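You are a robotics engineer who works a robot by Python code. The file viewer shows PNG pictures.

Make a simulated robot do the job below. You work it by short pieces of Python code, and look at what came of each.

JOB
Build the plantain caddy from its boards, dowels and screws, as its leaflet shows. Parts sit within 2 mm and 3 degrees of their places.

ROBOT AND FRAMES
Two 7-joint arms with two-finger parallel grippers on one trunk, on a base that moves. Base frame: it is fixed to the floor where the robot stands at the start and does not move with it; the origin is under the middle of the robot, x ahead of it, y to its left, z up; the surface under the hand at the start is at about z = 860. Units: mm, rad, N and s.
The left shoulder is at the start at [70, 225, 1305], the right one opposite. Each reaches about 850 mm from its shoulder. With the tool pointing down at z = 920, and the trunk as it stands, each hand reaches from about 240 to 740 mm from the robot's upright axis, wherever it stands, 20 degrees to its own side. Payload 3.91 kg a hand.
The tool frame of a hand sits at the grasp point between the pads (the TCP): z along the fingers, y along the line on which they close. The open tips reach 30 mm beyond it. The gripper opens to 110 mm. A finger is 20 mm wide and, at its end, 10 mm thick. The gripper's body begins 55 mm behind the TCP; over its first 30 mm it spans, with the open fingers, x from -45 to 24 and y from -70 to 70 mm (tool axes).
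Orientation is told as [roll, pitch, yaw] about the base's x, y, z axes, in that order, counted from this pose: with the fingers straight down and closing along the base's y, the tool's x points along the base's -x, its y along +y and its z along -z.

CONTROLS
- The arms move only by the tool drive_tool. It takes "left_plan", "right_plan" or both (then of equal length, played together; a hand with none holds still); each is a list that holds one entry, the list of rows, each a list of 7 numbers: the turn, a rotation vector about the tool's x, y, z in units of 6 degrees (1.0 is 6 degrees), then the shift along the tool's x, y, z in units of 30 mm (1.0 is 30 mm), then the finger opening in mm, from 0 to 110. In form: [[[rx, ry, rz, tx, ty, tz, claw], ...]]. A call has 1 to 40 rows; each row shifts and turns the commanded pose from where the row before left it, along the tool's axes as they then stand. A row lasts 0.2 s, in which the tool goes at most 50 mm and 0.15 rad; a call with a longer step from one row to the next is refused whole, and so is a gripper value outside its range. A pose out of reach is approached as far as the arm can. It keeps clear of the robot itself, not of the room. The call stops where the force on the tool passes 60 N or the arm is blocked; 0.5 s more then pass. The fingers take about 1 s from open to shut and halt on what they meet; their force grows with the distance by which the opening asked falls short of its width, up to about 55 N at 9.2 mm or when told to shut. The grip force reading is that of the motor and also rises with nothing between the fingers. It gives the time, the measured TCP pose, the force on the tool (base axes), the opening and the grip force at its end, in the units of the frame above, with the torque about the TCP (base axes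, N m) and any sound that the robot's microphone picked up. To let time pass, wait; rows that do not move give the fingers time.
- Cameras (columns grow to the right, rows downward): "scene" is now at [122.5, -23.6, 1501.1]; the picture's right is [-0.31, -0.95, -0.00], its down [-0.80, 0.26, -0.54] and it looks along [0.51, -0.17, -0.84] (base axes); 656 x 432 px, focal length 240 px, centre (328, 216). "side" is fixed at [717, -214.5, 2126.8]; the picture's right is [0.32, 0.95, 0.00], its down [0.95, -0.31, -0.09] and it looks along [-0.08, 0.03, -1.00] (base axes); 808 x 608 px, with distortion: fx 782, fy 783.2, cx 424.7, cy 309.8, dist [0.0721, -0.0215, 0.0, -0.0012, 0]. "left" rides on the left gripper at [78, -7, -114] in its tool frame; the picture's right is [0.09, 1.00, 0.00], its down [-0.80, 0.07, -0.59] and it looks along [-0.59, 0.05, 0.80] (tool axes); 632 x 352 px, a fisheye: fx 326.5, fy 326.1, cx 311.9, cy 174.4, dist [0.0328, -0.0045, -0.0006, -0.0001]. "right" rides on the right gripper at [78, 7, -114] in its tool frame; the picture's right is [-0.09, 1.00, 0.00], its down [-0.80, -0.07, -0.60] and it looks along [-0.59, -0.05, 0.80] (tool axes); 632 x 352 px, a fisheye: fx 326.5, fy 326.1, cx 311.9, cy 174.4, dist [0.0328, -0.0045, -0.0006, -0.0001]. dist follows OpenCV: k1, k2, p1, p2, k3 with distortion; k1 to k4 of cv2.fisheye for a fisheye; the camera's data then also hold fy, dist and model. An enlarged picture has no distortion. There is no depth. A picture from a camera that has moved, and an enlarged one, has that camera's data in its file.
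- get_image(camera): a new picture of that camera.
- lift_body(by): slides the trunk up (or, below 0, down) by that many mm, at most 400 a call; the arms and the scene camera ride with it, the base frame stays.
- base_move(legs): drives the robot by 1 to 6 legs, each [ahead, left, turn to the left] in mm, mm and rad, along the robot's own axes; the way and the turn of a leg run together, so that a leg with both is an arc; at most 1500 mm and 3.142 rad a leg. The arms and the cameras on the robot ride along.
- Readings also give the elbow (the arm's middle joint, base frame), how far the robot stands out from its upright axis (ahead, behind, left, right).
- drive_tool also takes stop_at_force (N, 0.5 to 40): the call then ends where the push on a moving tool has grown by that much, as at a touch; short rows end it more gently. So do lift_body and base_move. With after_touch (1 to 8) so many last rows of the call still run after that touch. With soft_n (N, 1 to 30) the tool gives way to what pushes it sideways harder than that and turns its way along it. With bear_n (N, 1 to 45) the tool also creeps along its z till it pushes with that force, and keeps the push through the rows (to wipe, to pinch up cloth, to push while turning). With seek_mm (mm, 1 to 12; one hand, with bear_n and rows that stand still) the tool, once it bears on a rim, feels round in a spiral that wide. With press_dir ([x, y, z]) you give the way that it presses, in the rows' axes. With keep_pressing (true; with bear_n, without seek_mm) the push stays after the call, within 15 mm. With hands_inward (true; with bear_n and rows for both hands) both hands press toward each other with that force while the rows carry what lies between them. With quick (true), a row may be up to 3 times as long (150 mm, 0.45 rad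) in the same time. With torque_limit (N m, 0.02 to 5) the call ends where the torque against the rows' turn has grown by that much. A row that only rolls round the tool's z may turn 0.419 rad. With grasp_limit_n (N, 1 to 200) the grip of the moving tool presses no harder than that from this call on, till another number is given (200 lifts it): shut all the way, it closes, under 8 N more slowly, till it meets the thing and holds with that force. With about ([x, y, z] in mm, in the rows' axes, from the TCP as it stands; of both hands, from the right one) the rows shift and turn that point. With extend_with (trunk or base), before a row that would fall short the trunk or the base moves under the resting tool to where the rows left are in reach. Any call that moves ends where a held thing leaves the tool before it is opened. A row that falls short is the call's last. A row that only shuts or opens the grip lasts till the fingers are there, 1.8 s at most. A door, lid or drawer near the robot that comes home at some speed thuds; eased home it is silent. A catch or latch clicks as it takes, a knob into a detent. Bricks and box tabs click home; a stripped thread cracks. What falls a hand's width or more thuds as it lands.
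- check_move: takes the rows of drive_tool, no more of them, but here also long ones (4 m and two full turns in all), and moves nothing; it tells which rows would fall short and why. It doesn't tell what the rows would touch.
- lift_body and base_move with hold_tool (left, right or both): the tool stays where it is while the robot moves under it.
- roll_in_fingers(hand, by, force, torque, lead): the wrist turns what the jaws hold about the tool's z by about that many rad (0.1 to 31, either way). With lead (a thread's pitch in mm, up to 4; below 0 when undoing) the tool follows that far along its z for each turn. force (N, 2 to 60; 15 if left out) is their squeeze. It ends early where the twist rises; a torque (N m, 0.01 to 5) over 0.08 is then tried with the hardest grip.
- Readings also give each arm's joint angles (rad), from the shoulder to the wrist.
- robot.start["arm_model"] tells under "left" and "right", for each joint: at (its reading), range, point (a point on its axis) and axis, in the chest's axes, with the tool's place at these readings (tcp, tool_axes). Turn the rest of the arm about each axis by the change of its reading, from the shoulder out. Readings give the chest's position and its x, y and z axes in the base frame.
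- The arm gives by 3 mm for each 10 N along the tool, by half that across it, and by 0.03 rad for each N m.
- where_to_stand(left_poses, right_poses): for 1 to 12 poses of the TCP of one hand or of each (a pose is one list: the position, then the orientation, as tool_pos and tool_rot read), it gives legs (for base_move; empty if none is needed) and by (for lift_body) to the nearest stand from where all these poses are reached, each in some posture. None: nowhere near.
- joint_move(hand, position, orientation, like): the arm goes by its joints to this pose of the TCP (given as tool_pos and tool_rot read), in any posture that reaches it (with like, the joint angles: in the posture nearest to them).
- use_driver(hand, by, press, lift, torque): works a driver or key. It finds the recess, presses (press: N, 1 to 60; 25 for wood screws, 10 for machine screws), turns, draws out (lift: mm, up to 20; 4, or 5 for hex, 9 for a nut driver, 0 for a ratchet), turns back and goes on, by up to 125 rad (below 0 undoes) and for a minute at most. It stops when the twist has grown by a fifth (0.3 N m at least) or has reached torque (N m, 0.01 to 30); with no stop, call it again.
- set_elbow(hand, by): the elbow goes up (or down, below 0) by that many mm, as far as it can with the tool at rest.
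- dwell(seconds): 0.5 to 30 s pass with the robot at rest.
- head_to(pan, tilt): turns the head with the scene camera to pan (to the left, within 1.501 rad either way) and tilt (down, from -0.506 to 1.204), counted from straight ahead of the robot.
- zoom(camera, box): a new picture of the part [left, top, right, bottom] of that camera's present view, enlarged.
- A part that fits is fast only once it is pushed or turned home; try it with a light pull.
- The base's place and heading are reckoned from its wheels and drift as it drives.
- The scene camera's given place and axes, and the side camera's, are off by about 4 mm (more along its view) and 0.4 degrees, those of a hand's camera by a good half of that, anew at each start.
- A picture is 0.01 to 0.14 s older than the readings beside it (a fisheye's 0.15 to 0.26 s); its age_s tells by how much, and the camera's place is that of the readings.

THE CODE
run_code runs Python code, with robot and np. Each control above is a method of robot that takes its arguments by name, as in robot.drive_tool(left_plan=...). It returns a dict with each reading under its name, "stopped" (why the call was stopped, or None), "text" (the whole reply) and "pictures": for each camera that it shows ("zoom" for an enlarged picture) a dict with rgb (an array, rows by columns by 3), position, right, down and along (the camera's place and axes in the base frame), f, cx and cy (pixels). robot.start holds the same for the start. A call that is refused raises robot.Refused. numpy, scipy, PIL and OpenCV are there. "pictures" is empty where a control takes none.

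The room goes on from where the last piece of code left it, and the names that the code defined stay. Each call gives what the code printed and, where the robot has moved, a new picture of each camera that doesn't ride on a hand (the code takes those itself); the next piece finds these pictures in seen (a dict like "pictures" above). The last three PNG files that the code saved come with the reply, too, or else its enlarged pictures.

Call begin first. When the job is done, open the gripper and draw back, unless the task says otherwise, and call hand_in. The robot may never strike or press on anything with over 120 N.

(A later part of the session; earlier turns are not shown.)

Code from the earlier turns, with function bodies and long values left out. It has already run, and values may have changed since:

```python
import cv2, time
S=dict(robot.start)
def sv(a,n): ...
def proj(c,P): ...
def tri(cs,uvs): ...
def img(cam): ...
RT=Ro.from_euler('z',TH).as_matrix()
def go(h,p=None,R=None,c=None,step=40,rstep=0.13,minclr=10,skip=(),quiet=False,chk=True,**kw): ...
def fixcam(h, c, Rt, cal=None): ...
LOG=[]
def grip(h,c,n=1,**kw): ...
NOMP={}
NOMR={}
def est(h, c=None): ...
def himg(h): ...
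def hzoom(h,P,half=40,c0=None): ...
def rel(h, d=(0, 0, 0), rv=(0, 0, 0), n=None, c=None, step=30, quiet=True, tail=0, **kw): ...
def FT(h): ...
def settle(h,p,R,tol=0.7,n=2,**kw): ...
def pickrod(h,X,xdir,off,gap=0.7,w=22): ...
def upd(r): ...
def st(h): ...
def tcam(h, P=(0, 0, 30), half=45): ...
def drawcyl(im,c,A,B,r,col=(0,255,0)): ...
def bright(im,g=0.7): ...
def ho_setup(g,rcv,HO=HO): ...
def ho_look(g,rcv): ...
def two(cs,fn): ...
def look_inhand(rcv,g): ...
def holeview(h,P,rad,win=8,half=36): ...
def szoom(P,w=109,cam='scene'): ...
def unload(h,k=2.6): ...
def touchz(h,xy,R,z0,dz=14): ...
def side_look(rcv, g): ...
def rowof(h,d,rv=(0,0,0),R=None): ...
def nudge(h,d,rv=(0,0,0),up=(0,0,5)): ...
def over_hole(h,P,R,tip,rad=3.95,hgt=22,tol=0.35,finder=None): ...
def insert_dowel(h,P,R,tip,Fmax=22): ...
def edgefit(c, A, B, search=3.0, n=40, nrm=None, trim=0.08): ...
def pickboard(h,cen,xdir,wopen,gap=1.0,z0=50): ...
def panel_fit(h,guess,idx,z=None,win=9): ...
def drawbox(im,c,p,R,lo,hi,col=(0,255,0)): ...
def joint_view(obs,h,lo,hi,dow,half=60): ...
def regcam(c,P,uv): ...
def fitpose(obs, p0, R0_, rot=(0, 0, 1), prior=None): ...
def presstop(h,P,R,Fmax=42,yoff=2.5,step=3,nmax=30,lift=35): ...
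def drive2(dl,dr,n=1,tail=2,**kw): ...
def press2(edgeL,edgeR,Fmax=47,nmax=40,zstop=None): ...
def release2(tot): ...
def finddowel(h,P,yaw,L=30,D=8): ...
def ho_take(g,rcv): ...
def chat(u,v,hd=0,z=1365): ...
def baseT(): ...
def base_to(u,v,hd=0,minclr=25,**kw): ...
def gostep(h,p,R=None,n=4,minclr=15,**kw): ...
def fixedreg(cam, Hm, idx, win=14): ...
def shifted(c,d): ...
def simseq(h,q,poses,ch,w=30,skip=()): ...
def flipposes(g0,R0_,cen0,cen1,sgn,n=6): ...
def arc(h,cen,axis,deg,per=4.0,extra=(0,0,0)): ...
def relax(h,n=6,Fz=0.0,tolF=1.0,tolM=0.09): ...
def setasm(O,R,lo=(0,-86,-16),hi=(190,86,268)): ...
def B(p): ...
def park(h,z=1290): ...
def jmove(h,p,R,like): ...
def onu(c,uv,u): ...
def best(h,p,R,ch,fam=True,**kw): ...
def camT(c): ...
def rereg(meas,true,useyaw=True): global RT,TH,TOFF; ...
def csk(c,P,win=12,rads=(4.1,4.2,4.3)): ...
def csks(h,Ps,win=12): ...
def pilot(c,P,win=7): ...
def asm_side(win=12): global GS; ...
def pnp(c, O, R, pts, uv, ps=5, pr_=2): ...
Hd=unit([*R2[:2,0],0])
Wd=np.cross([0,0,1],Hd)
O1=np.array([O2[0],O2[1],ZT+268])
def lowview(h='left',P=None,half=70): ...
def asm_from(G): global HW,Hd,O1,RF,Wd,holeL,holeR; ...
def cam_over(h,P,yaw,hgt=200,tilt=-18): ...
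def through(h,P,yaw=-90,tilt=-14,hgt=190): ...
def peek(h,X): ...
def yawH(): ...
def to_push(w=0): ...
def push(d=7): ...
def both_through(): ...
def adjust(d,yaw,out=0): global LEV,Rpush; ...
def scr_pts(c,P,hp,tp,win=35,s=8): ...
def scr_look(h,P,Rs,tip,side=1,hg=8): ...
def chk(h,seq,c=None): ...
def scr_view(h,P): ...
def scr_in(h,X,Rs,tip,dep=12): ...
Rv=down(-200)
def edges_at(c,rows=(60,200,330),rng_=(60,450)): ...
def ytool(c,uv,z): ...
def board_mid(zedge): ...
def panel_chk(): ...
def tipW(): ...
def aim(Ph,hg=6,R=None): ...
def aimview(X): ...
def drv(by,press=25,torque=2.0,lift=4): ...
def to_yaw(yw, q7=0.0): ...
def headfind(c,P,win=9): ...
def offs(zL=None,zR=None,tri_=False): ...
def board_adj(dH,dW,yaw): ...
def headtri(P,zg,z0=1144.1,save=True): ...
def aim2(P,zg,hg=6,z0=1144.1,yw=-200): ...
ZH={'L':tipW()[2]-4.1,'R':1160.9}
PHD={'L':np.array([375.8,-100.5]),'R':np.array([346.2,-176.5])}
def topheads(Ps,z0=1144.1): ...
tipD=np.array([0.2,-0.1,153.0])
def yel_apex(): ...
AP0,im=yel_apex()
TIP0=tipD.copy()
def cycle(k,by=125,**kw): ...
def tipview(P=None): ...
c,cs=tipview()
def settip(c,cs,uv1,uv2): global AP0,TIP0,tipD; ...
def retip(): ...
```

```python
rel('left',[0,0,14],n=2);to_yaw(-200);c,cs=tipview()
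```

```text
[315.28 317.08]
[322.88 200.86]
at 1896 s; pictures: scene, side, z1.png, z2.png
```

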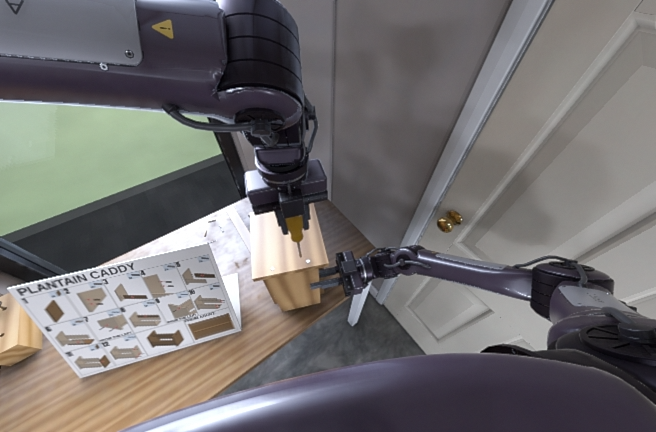

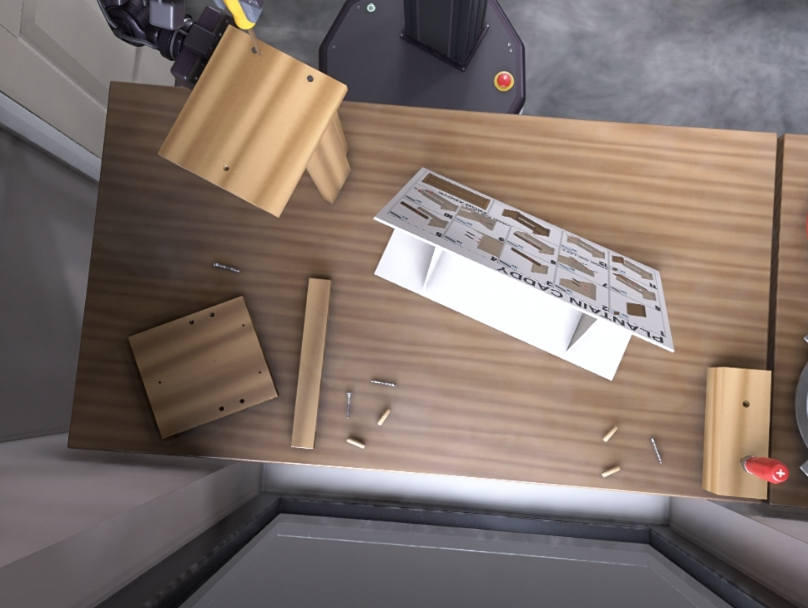

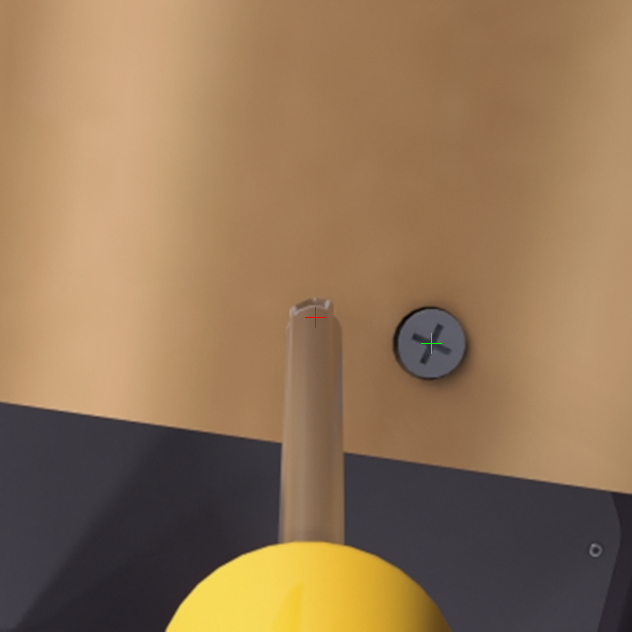

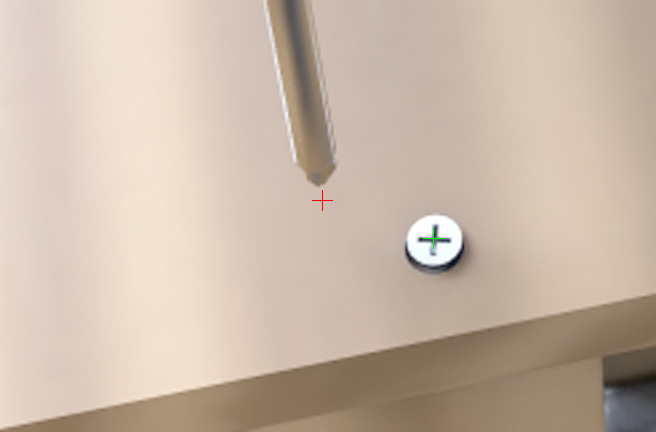

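```python
settip(c,cs,(315,302),(319,186))
def straighten(k,z0=1144.1,Fp=14):
    global tipD
    Z,Y=aim2(PHD[k],ZH[k],hg=4,z0=z0);PHD[k]=Z[:2]
    r=rel('left',[0,0,-10],n=10,stop_at_force=4);print('touch',tipW(),FT('left'))
    rel('left',[0,0,-(Fp-FT('left')[2])/2.8],n=3,tail=3);print('pressed',tipW(),FT('left'))
    R=est('left')[1];sg=np.sign(tipD[0]);tot=0;x0=abs(tipD[0])
    for i in range(10):
        rel('left',sg*R[:,0]*1.2,n=1,tail=3);tot+=1.2;F=FT('left')@R;print(round(tot,1),F,np.array(S['left_moment'])@RT@R)
        el=abs(F[0])*0.85
        if tot-el>x0-0.3 or abs(F[0])>8: break
    rel('left',-sg*R[:,0]*el,n=2,tail=2);rel('left',[0,0,16],n=5,tail=1)
    tipD=tipD-[sg*(tot-el),0,0]
straighten('R');c,cs=tipview()
```

```text
tip [  3.74  -0.06 150.8 ] [0.08 0.08]
head [ 344.63 -175.   1145.8 ] 1.93 rel hole [ 0.6  -0.35  1.7 ]
   err [-0.38 -0.65 -3.75] 1.48
touch [ 345.65 -176.1  1143.8 ] [ 0.2  0.3 -0.8]
pressed [ 345.56 -175.67 1141.54] [-0.05  0.01  9.54]
1.2 [-0.79  0.17 -9.74] [-0.05 -0.09  0.01]
2.4 [-1.82  0.4  -7.78] [-0.04 -0.21 -0.28]
3.6 [-2.7   0.25 -7.97] [-0.1  -0.35 -0.25]
4.8 [-2.88  0.1  -7.8 ] [ 0.   -0.33 -0.15]
6.0 [-2.99  0.47 -7.76] [-0.06 -0.46 -0.4 ]
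[315.62 316.5 ]
[321.16 199.73]
at 1913 s; pictures: scene, side, z1.png, z2.png
```

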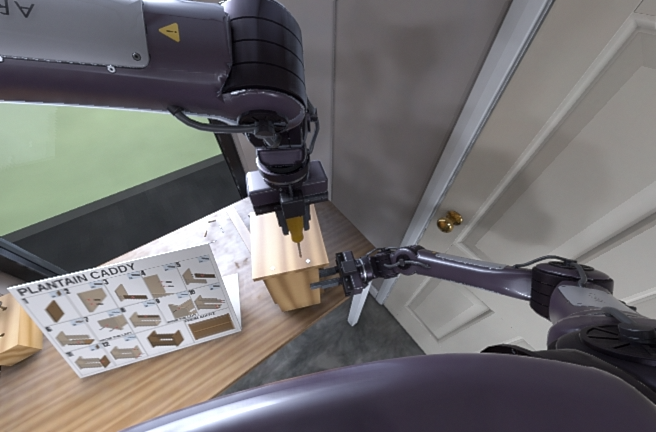

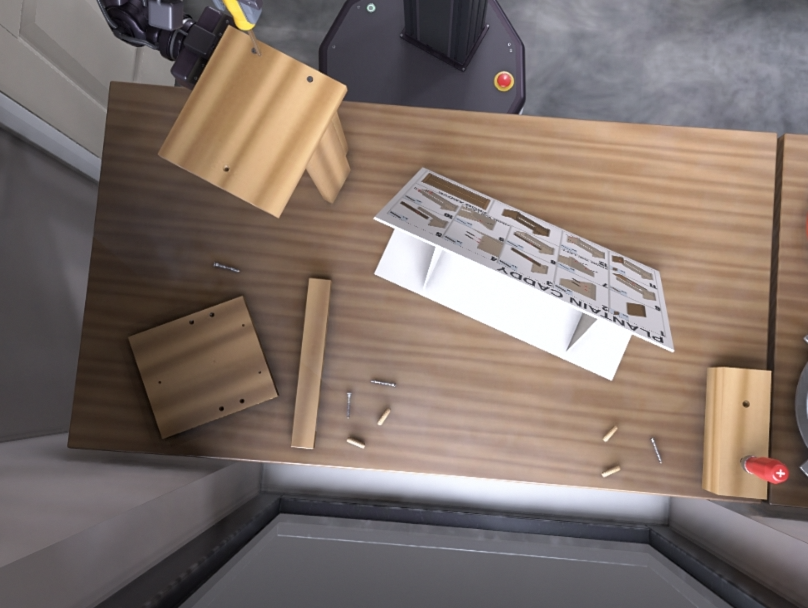

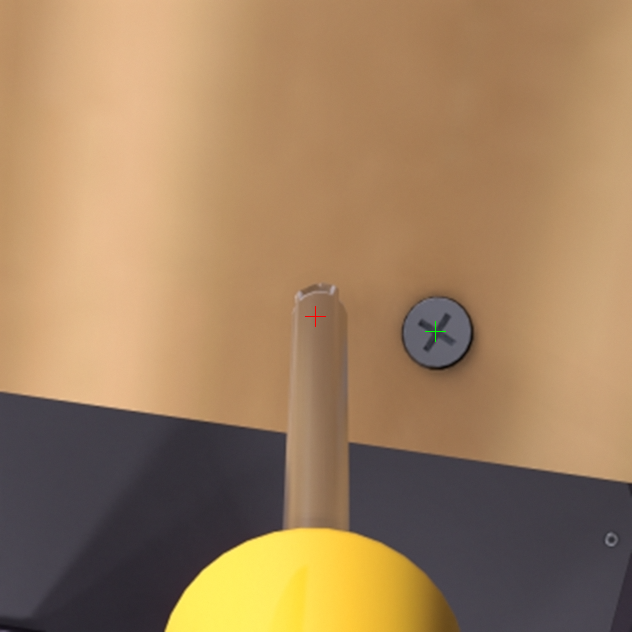

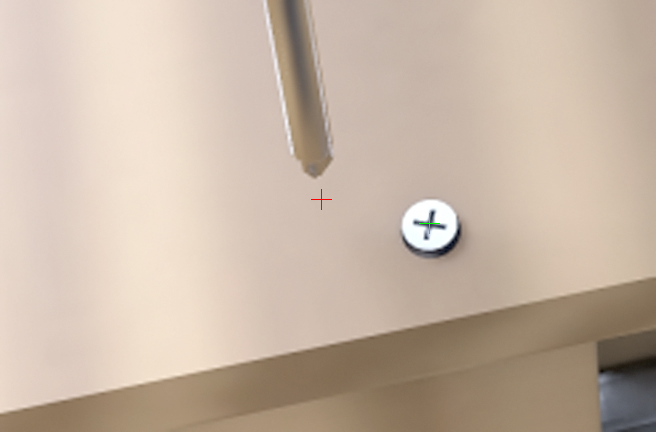

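```python
settip(c,cs,(319,287),(315,178))
def straighten(k,z0=1144.1):
    global tipD
    Z,Y=aim2(PHD[k],ZH[k],hg=4,z0=z0);PHD[k]=Z[:2]
    r=rel('left',[0,0,-10],n=10,stop_at_force=3);rel('left',[0,0,-1.2],tail=3);print('touch',tipW(),FT('left'))
    grip('left',0,4,grasp_limit_n=12);print('grip',S['left_grasp_force'],S['left_gripper_width'],FT('left'))
    R=est('left')[1];sg=np.sign(tipD[0]);tot=0;x0=abs(tipD[0])
    for i in range(10):
        rel('left',sg*R[:,0]*1.0,n=1,tail=3);tot+=1.0;F=FT('left')@R;print(round(tot,1),F,np.array(S['left_moment'])@RT@R)
        el=abs(F[0])*1.5
        if tot-el>x0-0.5 or abs(F[0])>4: break
    grip('left',0,4,grasp_limit_n=200);print('grip',S['left_grasp_force'],S['left_gripper_width'],FT('left'))
    rel('left',-sg*R[:,0]*el*.7,n=2,tail=2);rel('left',[0,0,14],n=5,tail=1)
    tipD=tipD-[sg*(tot-el),0,0]
straighten('R');c,cs=tipview()
```

```text
tip [  3.62  -0.09 150.39] [0.09 0.09]
head [ 346.06 -174.57 1145.8 ] 1.71 rel hole [0.71 0.28 1.7 ]
   err [ 0.35 -0.85 -4.26] 1.51
touch [ 345.11 -175.55 1143.46] [ 0.36 -1.42 -0.52]
grip 14.0 27.5 [ 0.26 -1.18 -0.57]
1.0 [-0.11  0.79  0.83] [-0.11 -0.03  0.03]
2.0 [-1.14  0.69  0.73] [-0.08 -0.12  0.  ]
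3.0 [-0.81  0.    0.74] [-0.04 -0.14  0.02]
4.0 [-0.9   0.04  0.71] [-0.07 -0.11 -0.02]
5.0 [-0.87  0.08  0.62] [-0.03 -0.09  0.  ]
grip 52.8 26.8 [-0.85 -0.29 -0.98]
[315.39 316.53]
[325.43 198.66]
at 1932 s; pictures: scene, side, z1.png, z2.png
```

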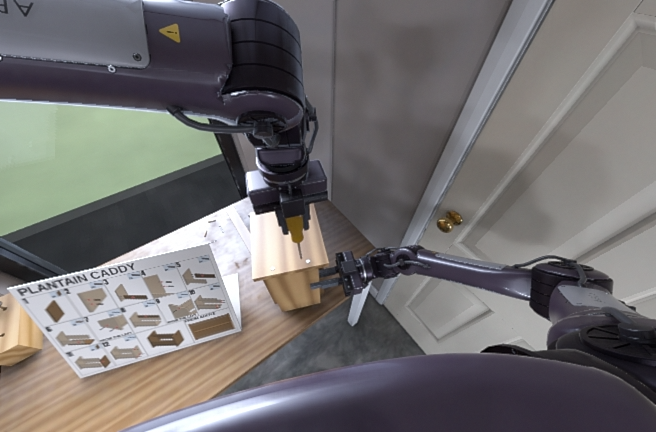

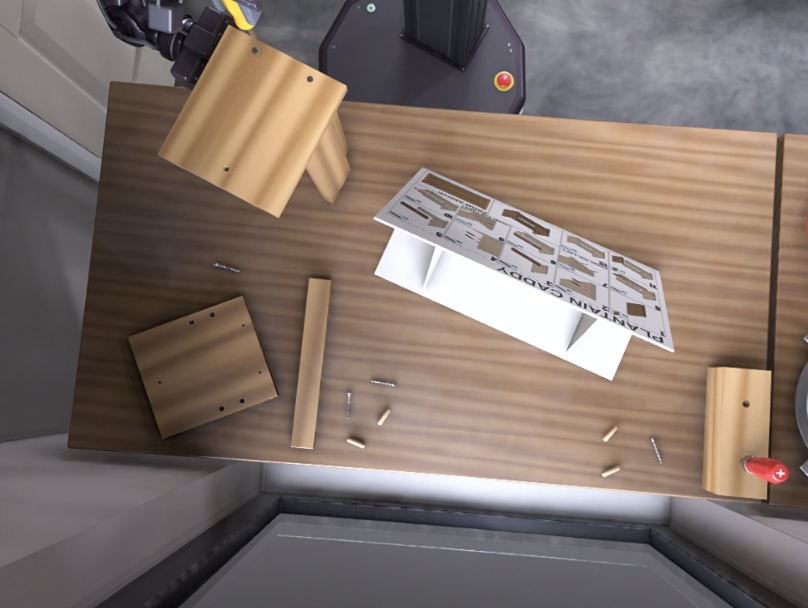

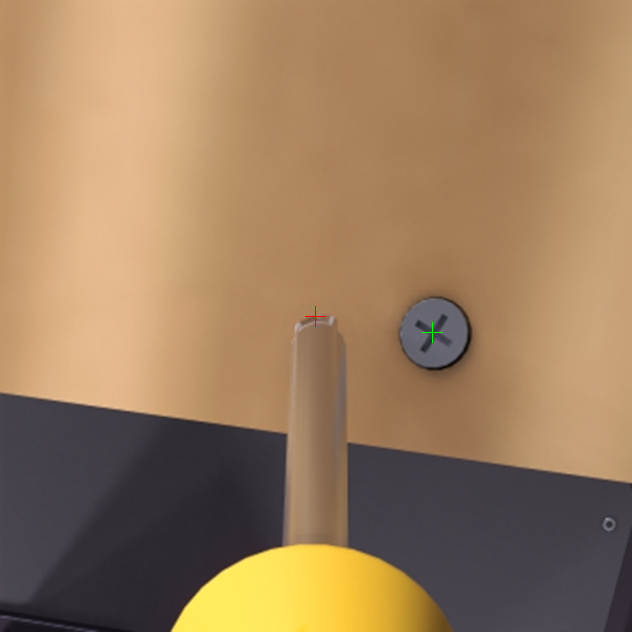

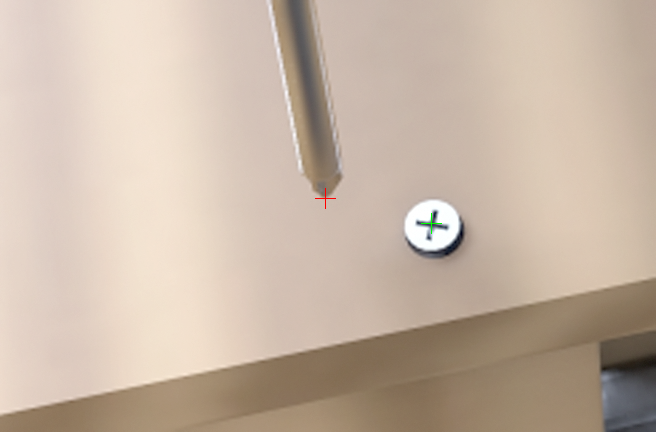

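```python
settip(c,cs,(318,320),(325,197))
r=cycle('R')
def headsview():
    rel('left',[0,0,25],n=2);to_yaw(-200)
    go('left',O1+13*Hd+[0,0,16+30]-Rv@tipD-35*Hd,Rv,quiet=True);topheads([PHD['L'],PHD['R']])
    sv(np.hstack([bright(szoom(np.r_[PHD[k],1144],30)['rgb'])[116:316,228:428].repeat(2,0).repeat(2,1) for k in 'LR']),'z3.png')
headsview()
```

```text
tip [ -0.2    0.05 149.65] [0.16 0.16]
head [ 346.27 -174.86 1145.8 ] 1.7 rel hole [0.62 0.38 1.7 ]
   err [-1.05 -0.68 -5.64] 1.24
   err [ 0.   -0.13 -5.25] 1.51
  >> turned: 16.04 | stopped: the bit climbs out: the screw is home, or wants a harder push
l p=[ 347.3 -176.5 1279.3] z=[ 0.   -0.03 -1.  ] x=[-0.33 -0.94  0.03] F=[ 0.7 -1.   0.7] M=[-0.02  0.01  0.02] w=26.8 g=52.1 q=[ 2.54  0.07 -2.18  1.96 -0.69  0.69 -1.12] clr=(83, 'asm', 'fing') STOP the bit climbs out: the screw is home, o
r p=[ 336.9 -201.6 1028.5] z=[ 0.39  0.92 -0.02] x=[-0.   -0.02 -1.  ] F=[-0.5  0.7 -0.5] M=[-0.16  0.37 -0.09] w=15.6 g=55.0 q=[ 0.55  0.83 -1.31  1.47 -0.36  0.92  0.44] clr=(-46, 'asm', 'fing') STOP the bit climbs out: the screw is home, o
tip [ 346.42 -180.61 1129.68]
R head now 1143.8 stopped the bit climbs out: the screw is home, or wants a harder push
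[ 45.38 -35.82 298.68]
[ 48.42  44.9  298.68]
at 1994 s; pictures: scene, side, z2.png, z1.png, z3.png
```

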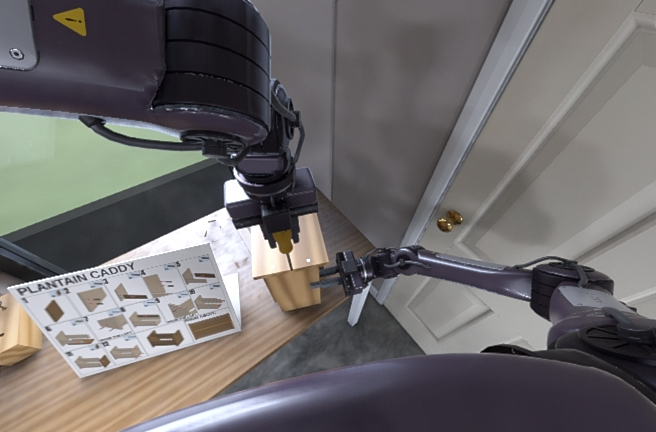

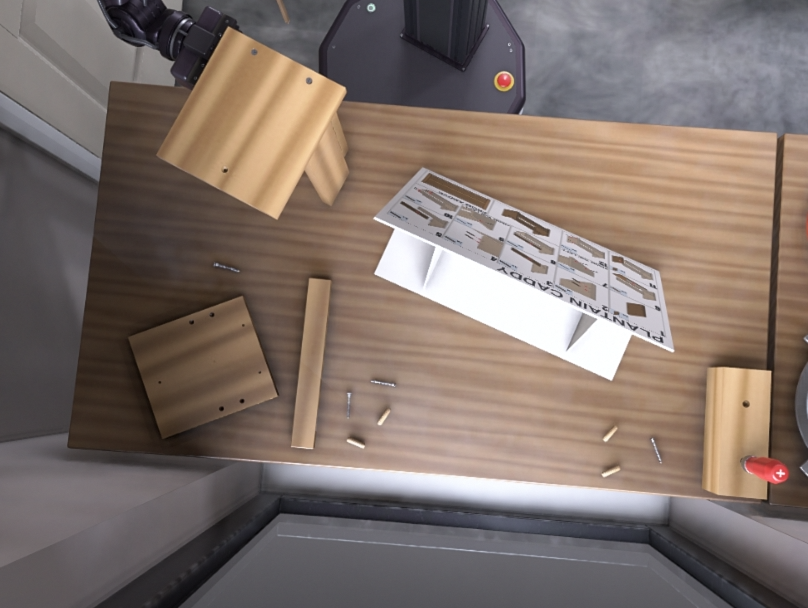

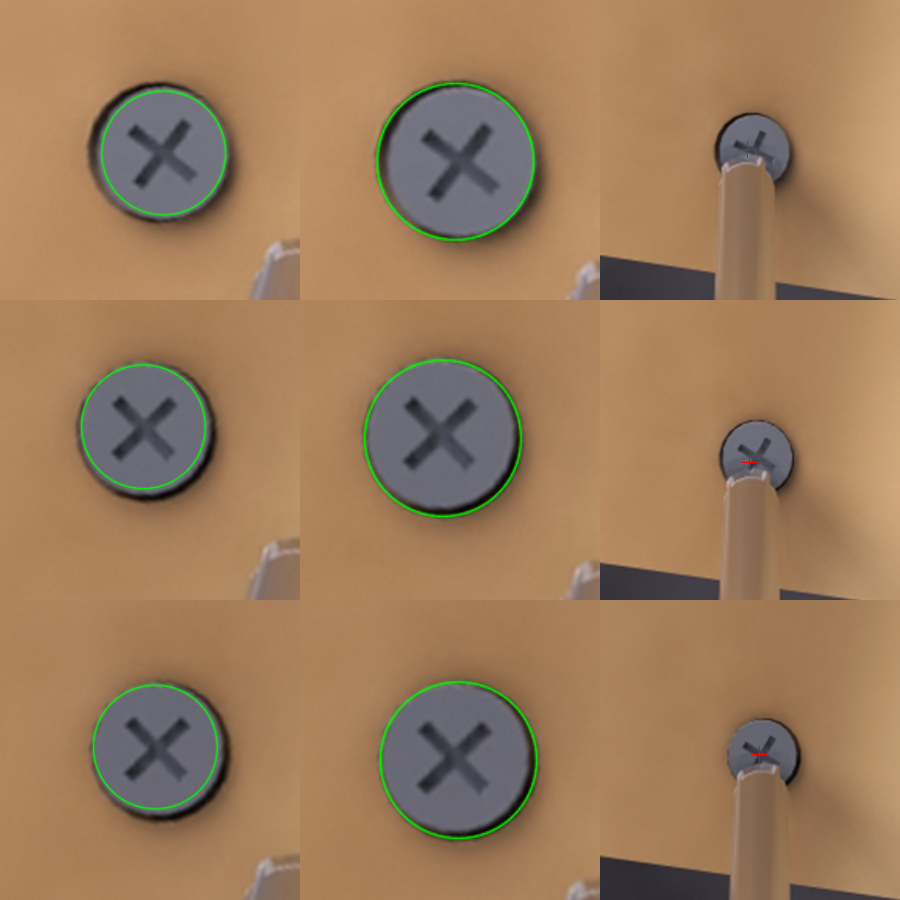

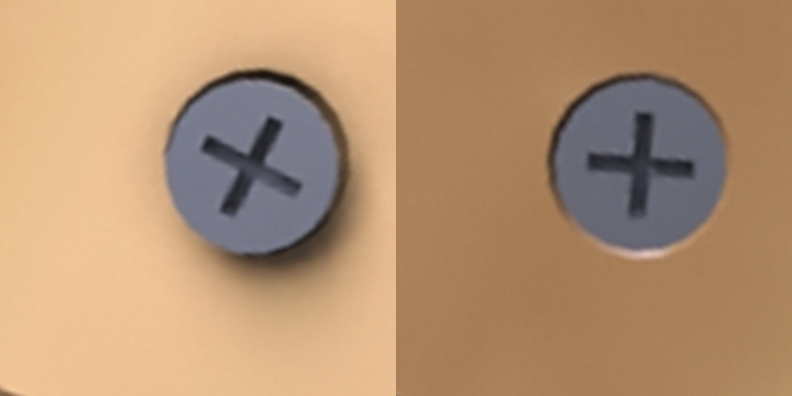

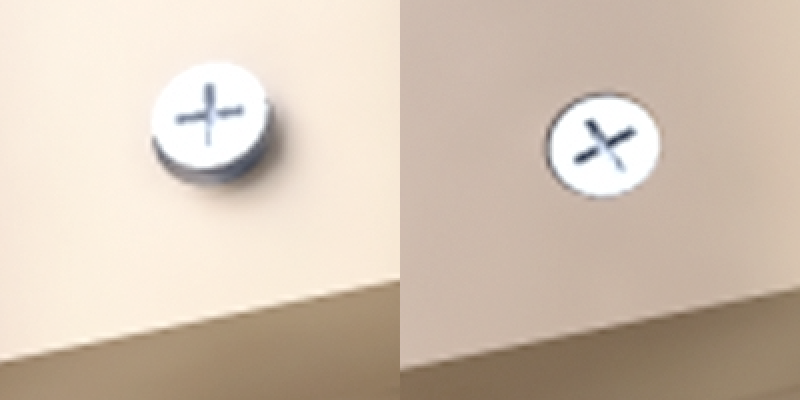

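```python
ZH['R']=1144.0;PHD['R']=PHD['R']+[1.5,-2];PHD['L']=PHD['L']+[1.5,-2.5]
tipD=np.array([0,0,137.]);c,cs=tipview();sv(tcam('left',(0,0,0),80)['rgb'],'z3.png');print(st('left'))
```

```text
[315.56 316.28]
[323.32 199.81]
l p=[ 352.5 -163.2 1292.9] z=[ 0.  0. -1.] x=[ 0.94 -0.34  0.  ] F=[ 0.2  0.  -1. ] M=[-0.01  0.01  0.01] w=26.7 g=51.6 q=[ 2.38  0.18 -1.99  1.93 -1.04  0.65  0.27] clr=(94, 'asm', 'fing')
at 1996 s; pictures: scene, side, z1.png, z2.png, z3.png
```

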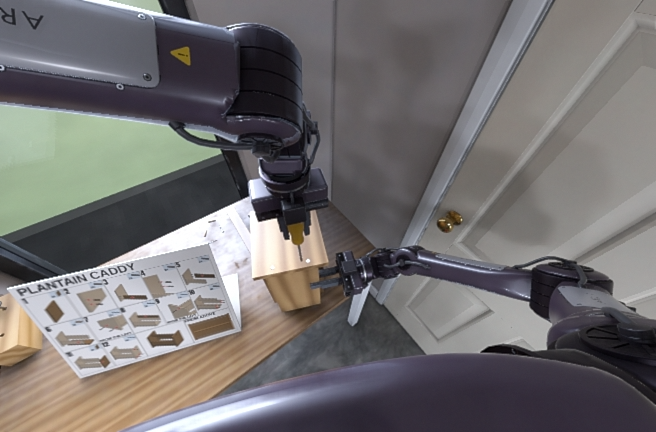

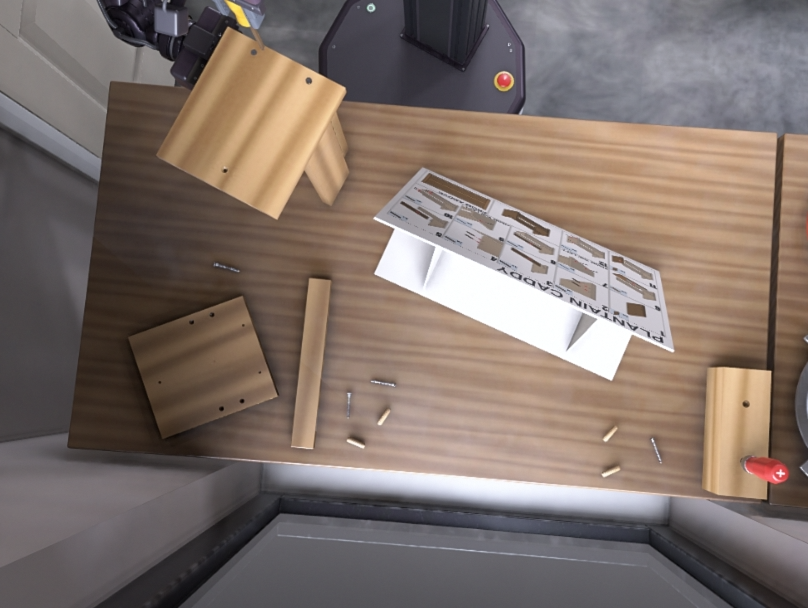

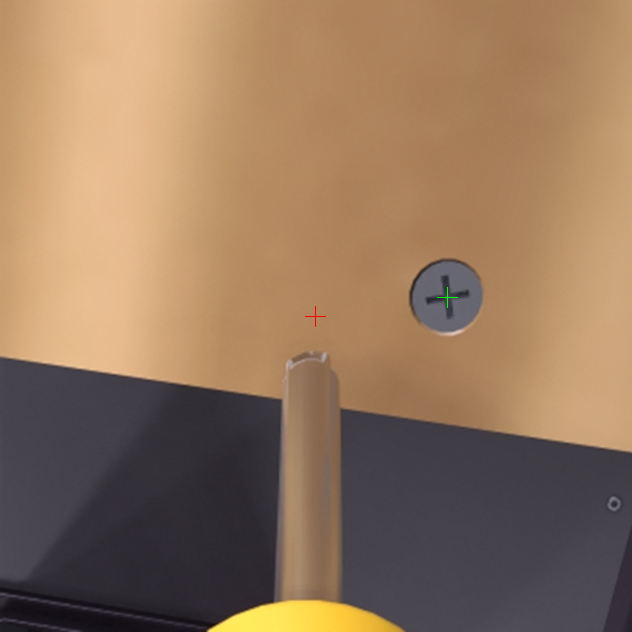

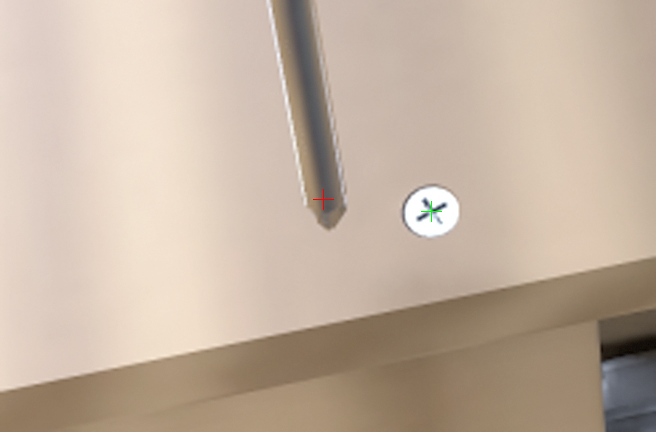

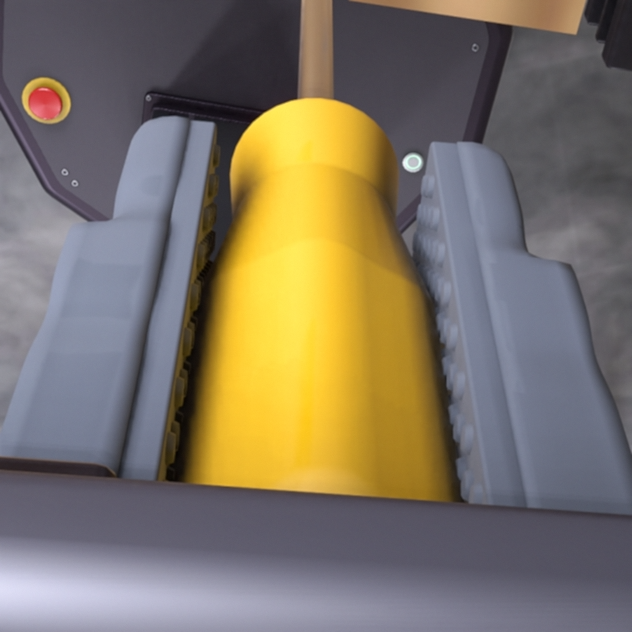

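```python
settip(c,cs,(310,355),(330,231))
straighten('L');c,cs=tipview()
```

```text
tip [ -4.48  -0.15 137.92] [0.04 0.04]
head [ 378.3  -102.07 1145.8 ] 1.57 rel hole [-0.05 -0.17  1.7 ]
   err [-0.45  0.98 -4.55] 0.92
   err [ 0.08  0.14 -5.08] 1.14
touch [ 378.29 -102.54 1144.72] [1.14 0.12 3.18]
grip 14.1 26.9 [0.88 0.6  3.49]
1.0 [ 1.43  0.07 -3.84] [ 0.02  0.21 -0.03]
2.0 [ 1.12 -0.96 -3.77] [ 0.14  0.17 -0.01]
3.0 [ 1.49 -0.74 -3.73] [ 0.1   0.22 -0.  ]
4.0 [ 1.36 -0.22 -3.51] [ 0.08  0.2  -0.  ]
5.0 [ 1.57 -0.27 -1.39] [0.01 0.23 0.05]
6.0 [ 2.06 -0.52 -4.29] [ 0.11  0.21 -0.  ]
7.0 [ 1.87 -0.42 -1.83] [ 0.06  0.19 -0.02]
grip 51.8 26.6 [ 1.51 -0.06  1.72]
[316.1  316.17]
[315.09 203.03]
at 2019 s; pictures: scene, side, z1.png, z2.png
```

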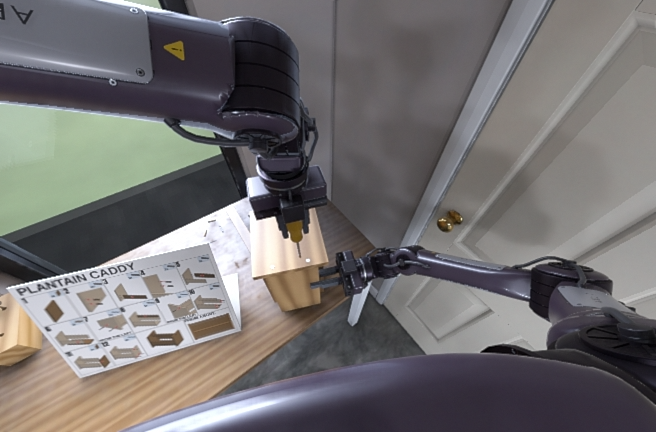

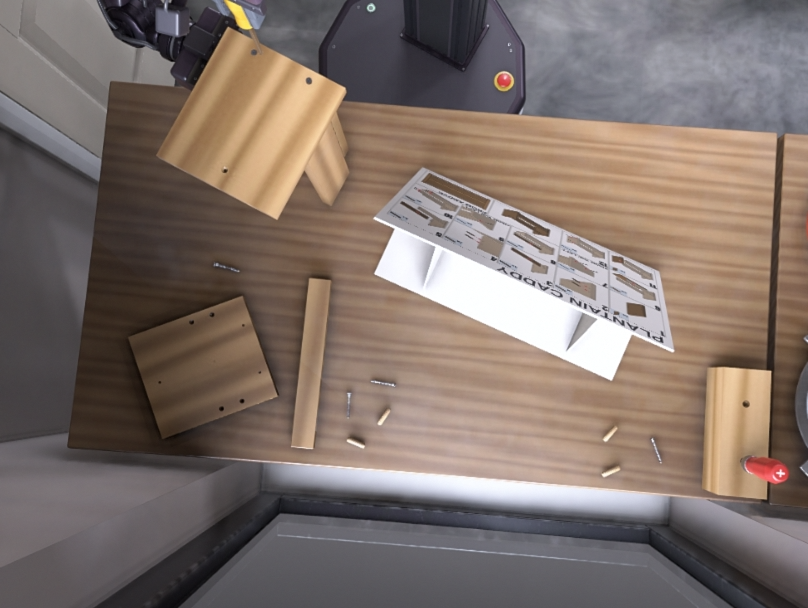

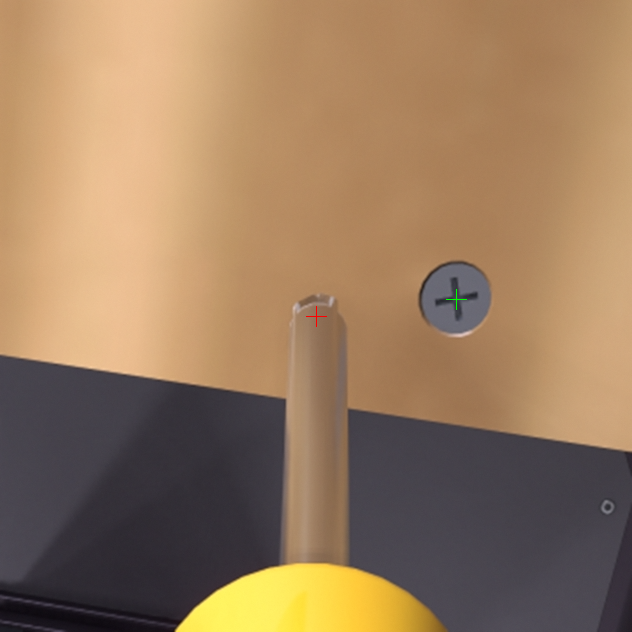

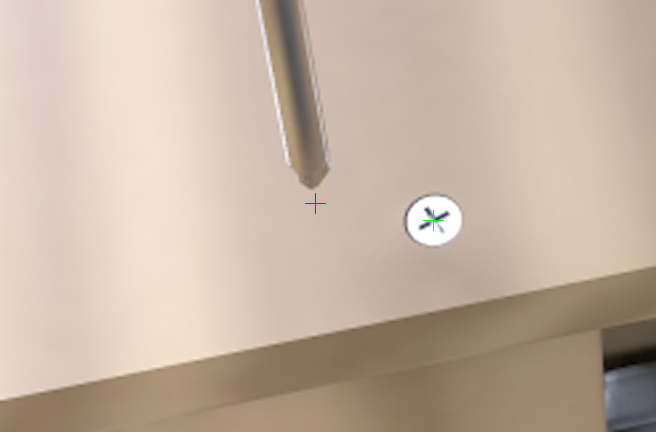

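```python
settip(c,cs,(319,297),(312,189))
r=cycle('L',by=9);headsview()
```

```text
tip [  1.83  -0.07 137.68] [0.03 0.03]
head [ 377.87 -101.93 1145.8 ] 1.59 rel hole [ 0.48 -0.11  1.7 ]
   err [ 0.91 -0.83 -4.08] 1.29
   err [-0.58 -0.38 -4.6 ] 1.14
  >> turned: 8.971
l p=[ 379.8 -102.3 1281.6] z=[-0.01  0.   -1.  ] x=[ 0.7  -0.71 -0.01] F=[ 0.3 -1.2 -0.6] M=[-0.18 -0.08 -0.01] w=26.6 g=52.3 q=[ 2.41  0.37 -2.08  2.07 -1.05  0.61 -0.27] clr=(82, 'asm', 'fing')
r p=[ 337.5 -201.1 1027.9] z=[ 0.39  0.92 -0.01] x=[ 0.   -0.01 -1.  ] F=[-0.7 -0.1 -0.6] M=[ 0.16 -0.04 -0.01] w=15.6 g=55.0 q=[ 0.54  0.82 -1.3   1.46 -0.35  0.93  0.44] clr=(-46, 'asm', 'fing')
tip [ 379.7  -103.2  1143.22]
L head now 1143.8 stopped None
[ 42.4  -35.6  287.19]
[ 44.06  45.13 287.19]
at 2072 s; pictures: scene, side, z2.png, z1.png, z3.png
```

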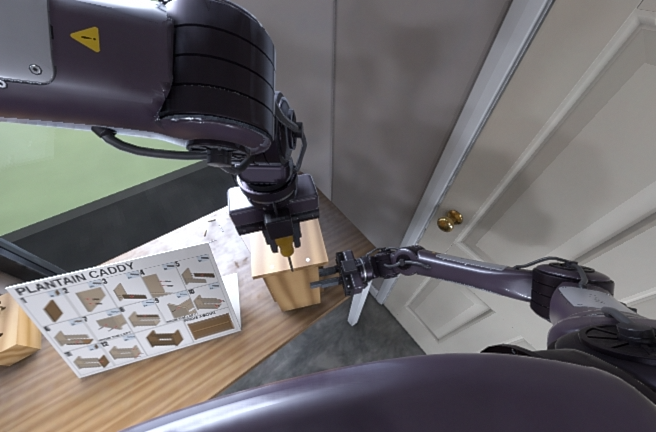

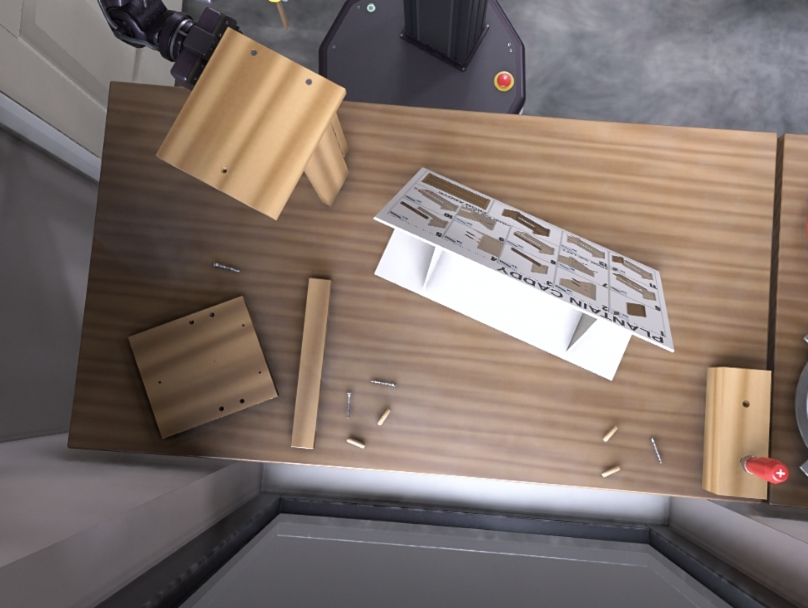

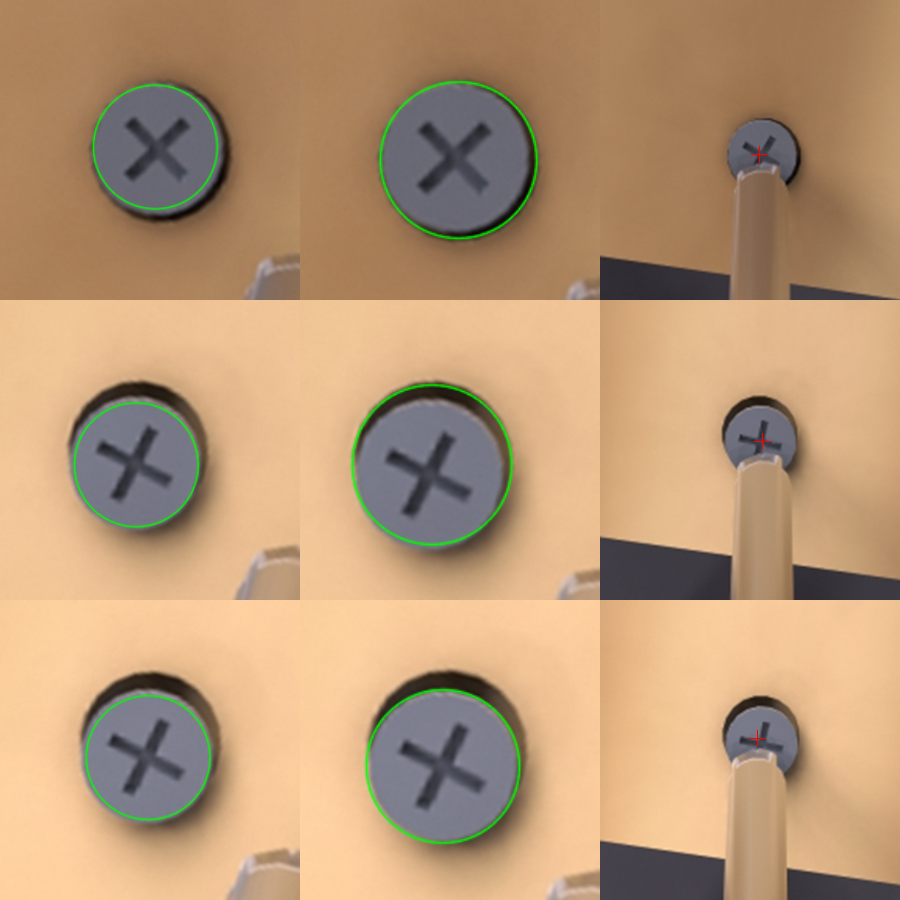

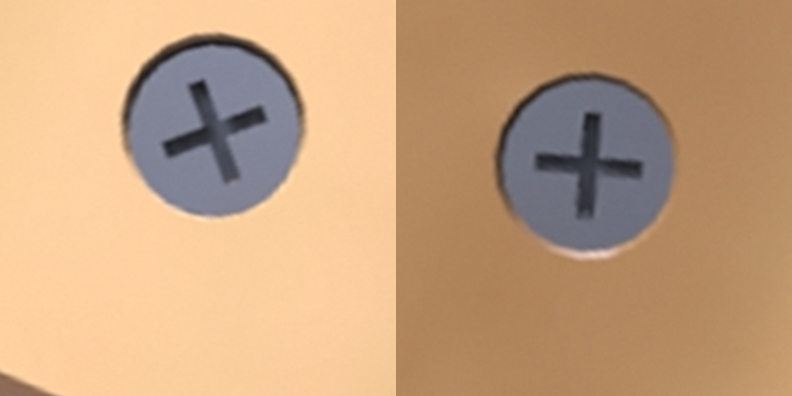

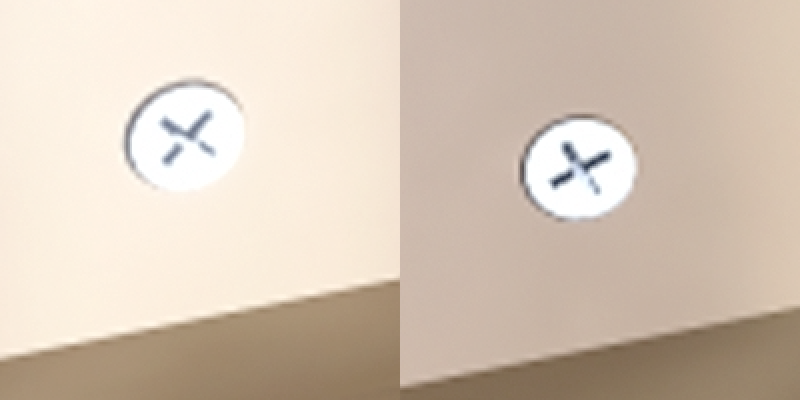

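```python
PHD['L']=PHD['L']+[1.5,-1.0];ZH['L']=1144.0
r=cycle('L',by=2.5);headsview()
```

```text
head [ 378.37 -104.07 1144.  ] 0.8 rel hole [-0.37 -0.2  -0.1 ]
   err [ 0.46  0.34 -5.53] 0.75
  >> turned: 0.332 | stopped: the bit climbs out: the screw is home, or wants a harder push
l p=[ 380.4 -103.7 1278.2] z=[-0.01  0.01 -1.  ] x=[ 0.57 -0.82 -0.01] F=[-1.2  0.9  5.2] M=[0.05 0.19 0.  ] w=26.6 g=52.2 q=[ 2.38  0.37 -2.05  2.05 -1.09  0.6  -0.45] clr=(80, 'asm', 'fing') STOP the bit climbs out: the screw is home, o
r p=[ 338.2 -200.9 1027.3] z=[ 0.39  0.92 -0.01] x=[-0.   -0.01 -1.  ] F=[-0.5  1.  -0.1] M=[-0.26  0.25 -0.06] w=15.6 g=54.9 q=[ 0.54  0.82 -1.3   1.47 -0.35  0.93  0.45] clr=(-46, 'asm', 'fing') STOP the bit climbs out: the screw is home, o
tip [ 380.05 -104.01 1139.83]
L head now 1143.9 stopped the bit climbs out: the screw is home, or wants a harder push
[ 39.52 -34.78 286.78]
[ 42.4   44.12 286.78]
at 2091 s; pictures: scene, side, z2.png, z1.png, z3.png
```

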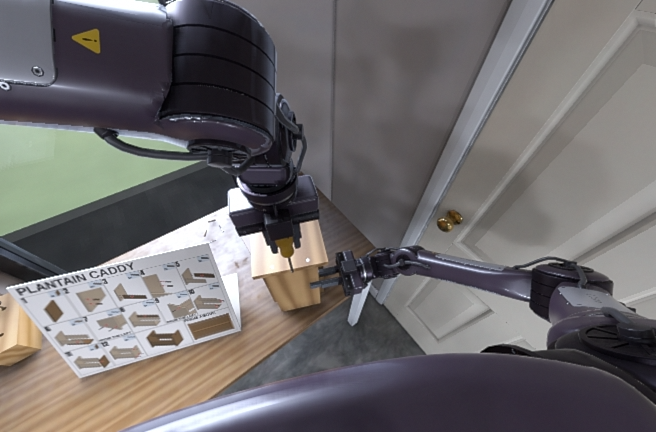

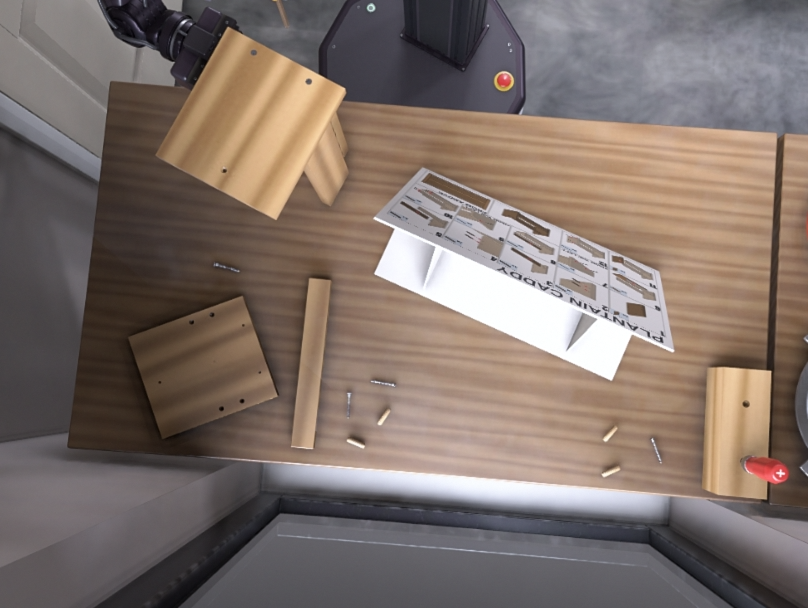

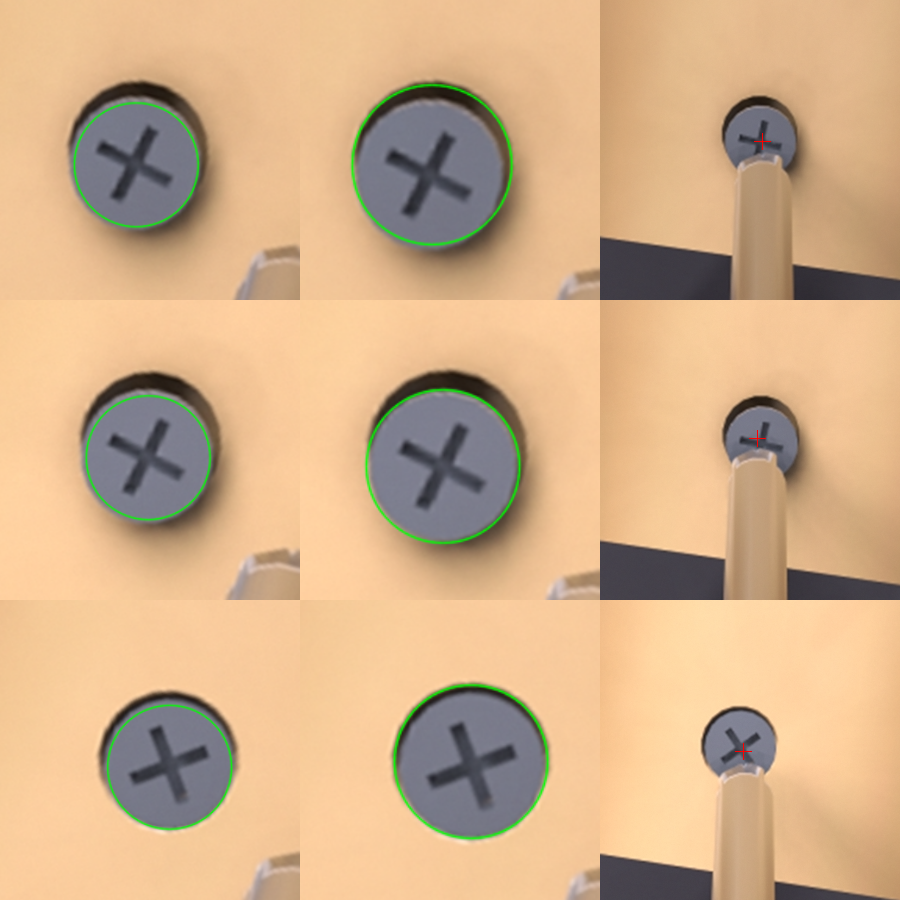

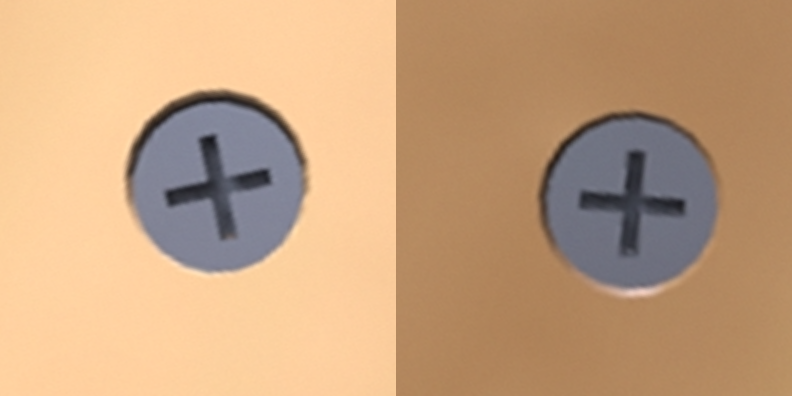

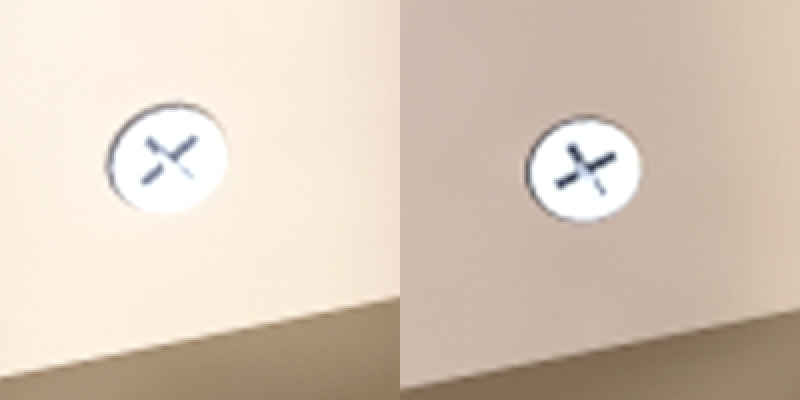

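```python
rel('left',[0,0,30],n=2);go('left',[430,-20,1340],Rv,quiet=True)
p,R=est('right')
cs=szoom(p+R@[-30,0,-60],170,'side');c2=szoom(p+R@[-30,0,-60],110)
ims=[]
for c in(cs,c2):
    im=bright(c['rgb']);drawbox(im,c,p,R,[-45,-70,-85],[24,70,-55]);ims.append(im)
sv(ims[0],'z1.png');sv(ims[1],'z2.png')
c0=dict(img('right'));c0['position']=NOMP['right'];c0['right'],c0['down'],c0['along']=NOMR['right'].T;c0=fixcam('right',c0,np.eye(3))
im=cv2.resize(bright(c0['rgb']),None,fx=2,fy=2)
for y in(-70,-60,-50,50,60,70):
    for z in(-55,-85): cv2.drawMarker(im,tuple(np.int32(2*proj(c0,[24,y,z]))),(0,255,0) if z==-55 else (255,0,0),cv2.MARKER_CROSS,10)
sv(im,'z3.png')
```

```text
at 2093 s; pictures: scene, side, z1.png, z2.png, z3.png
```

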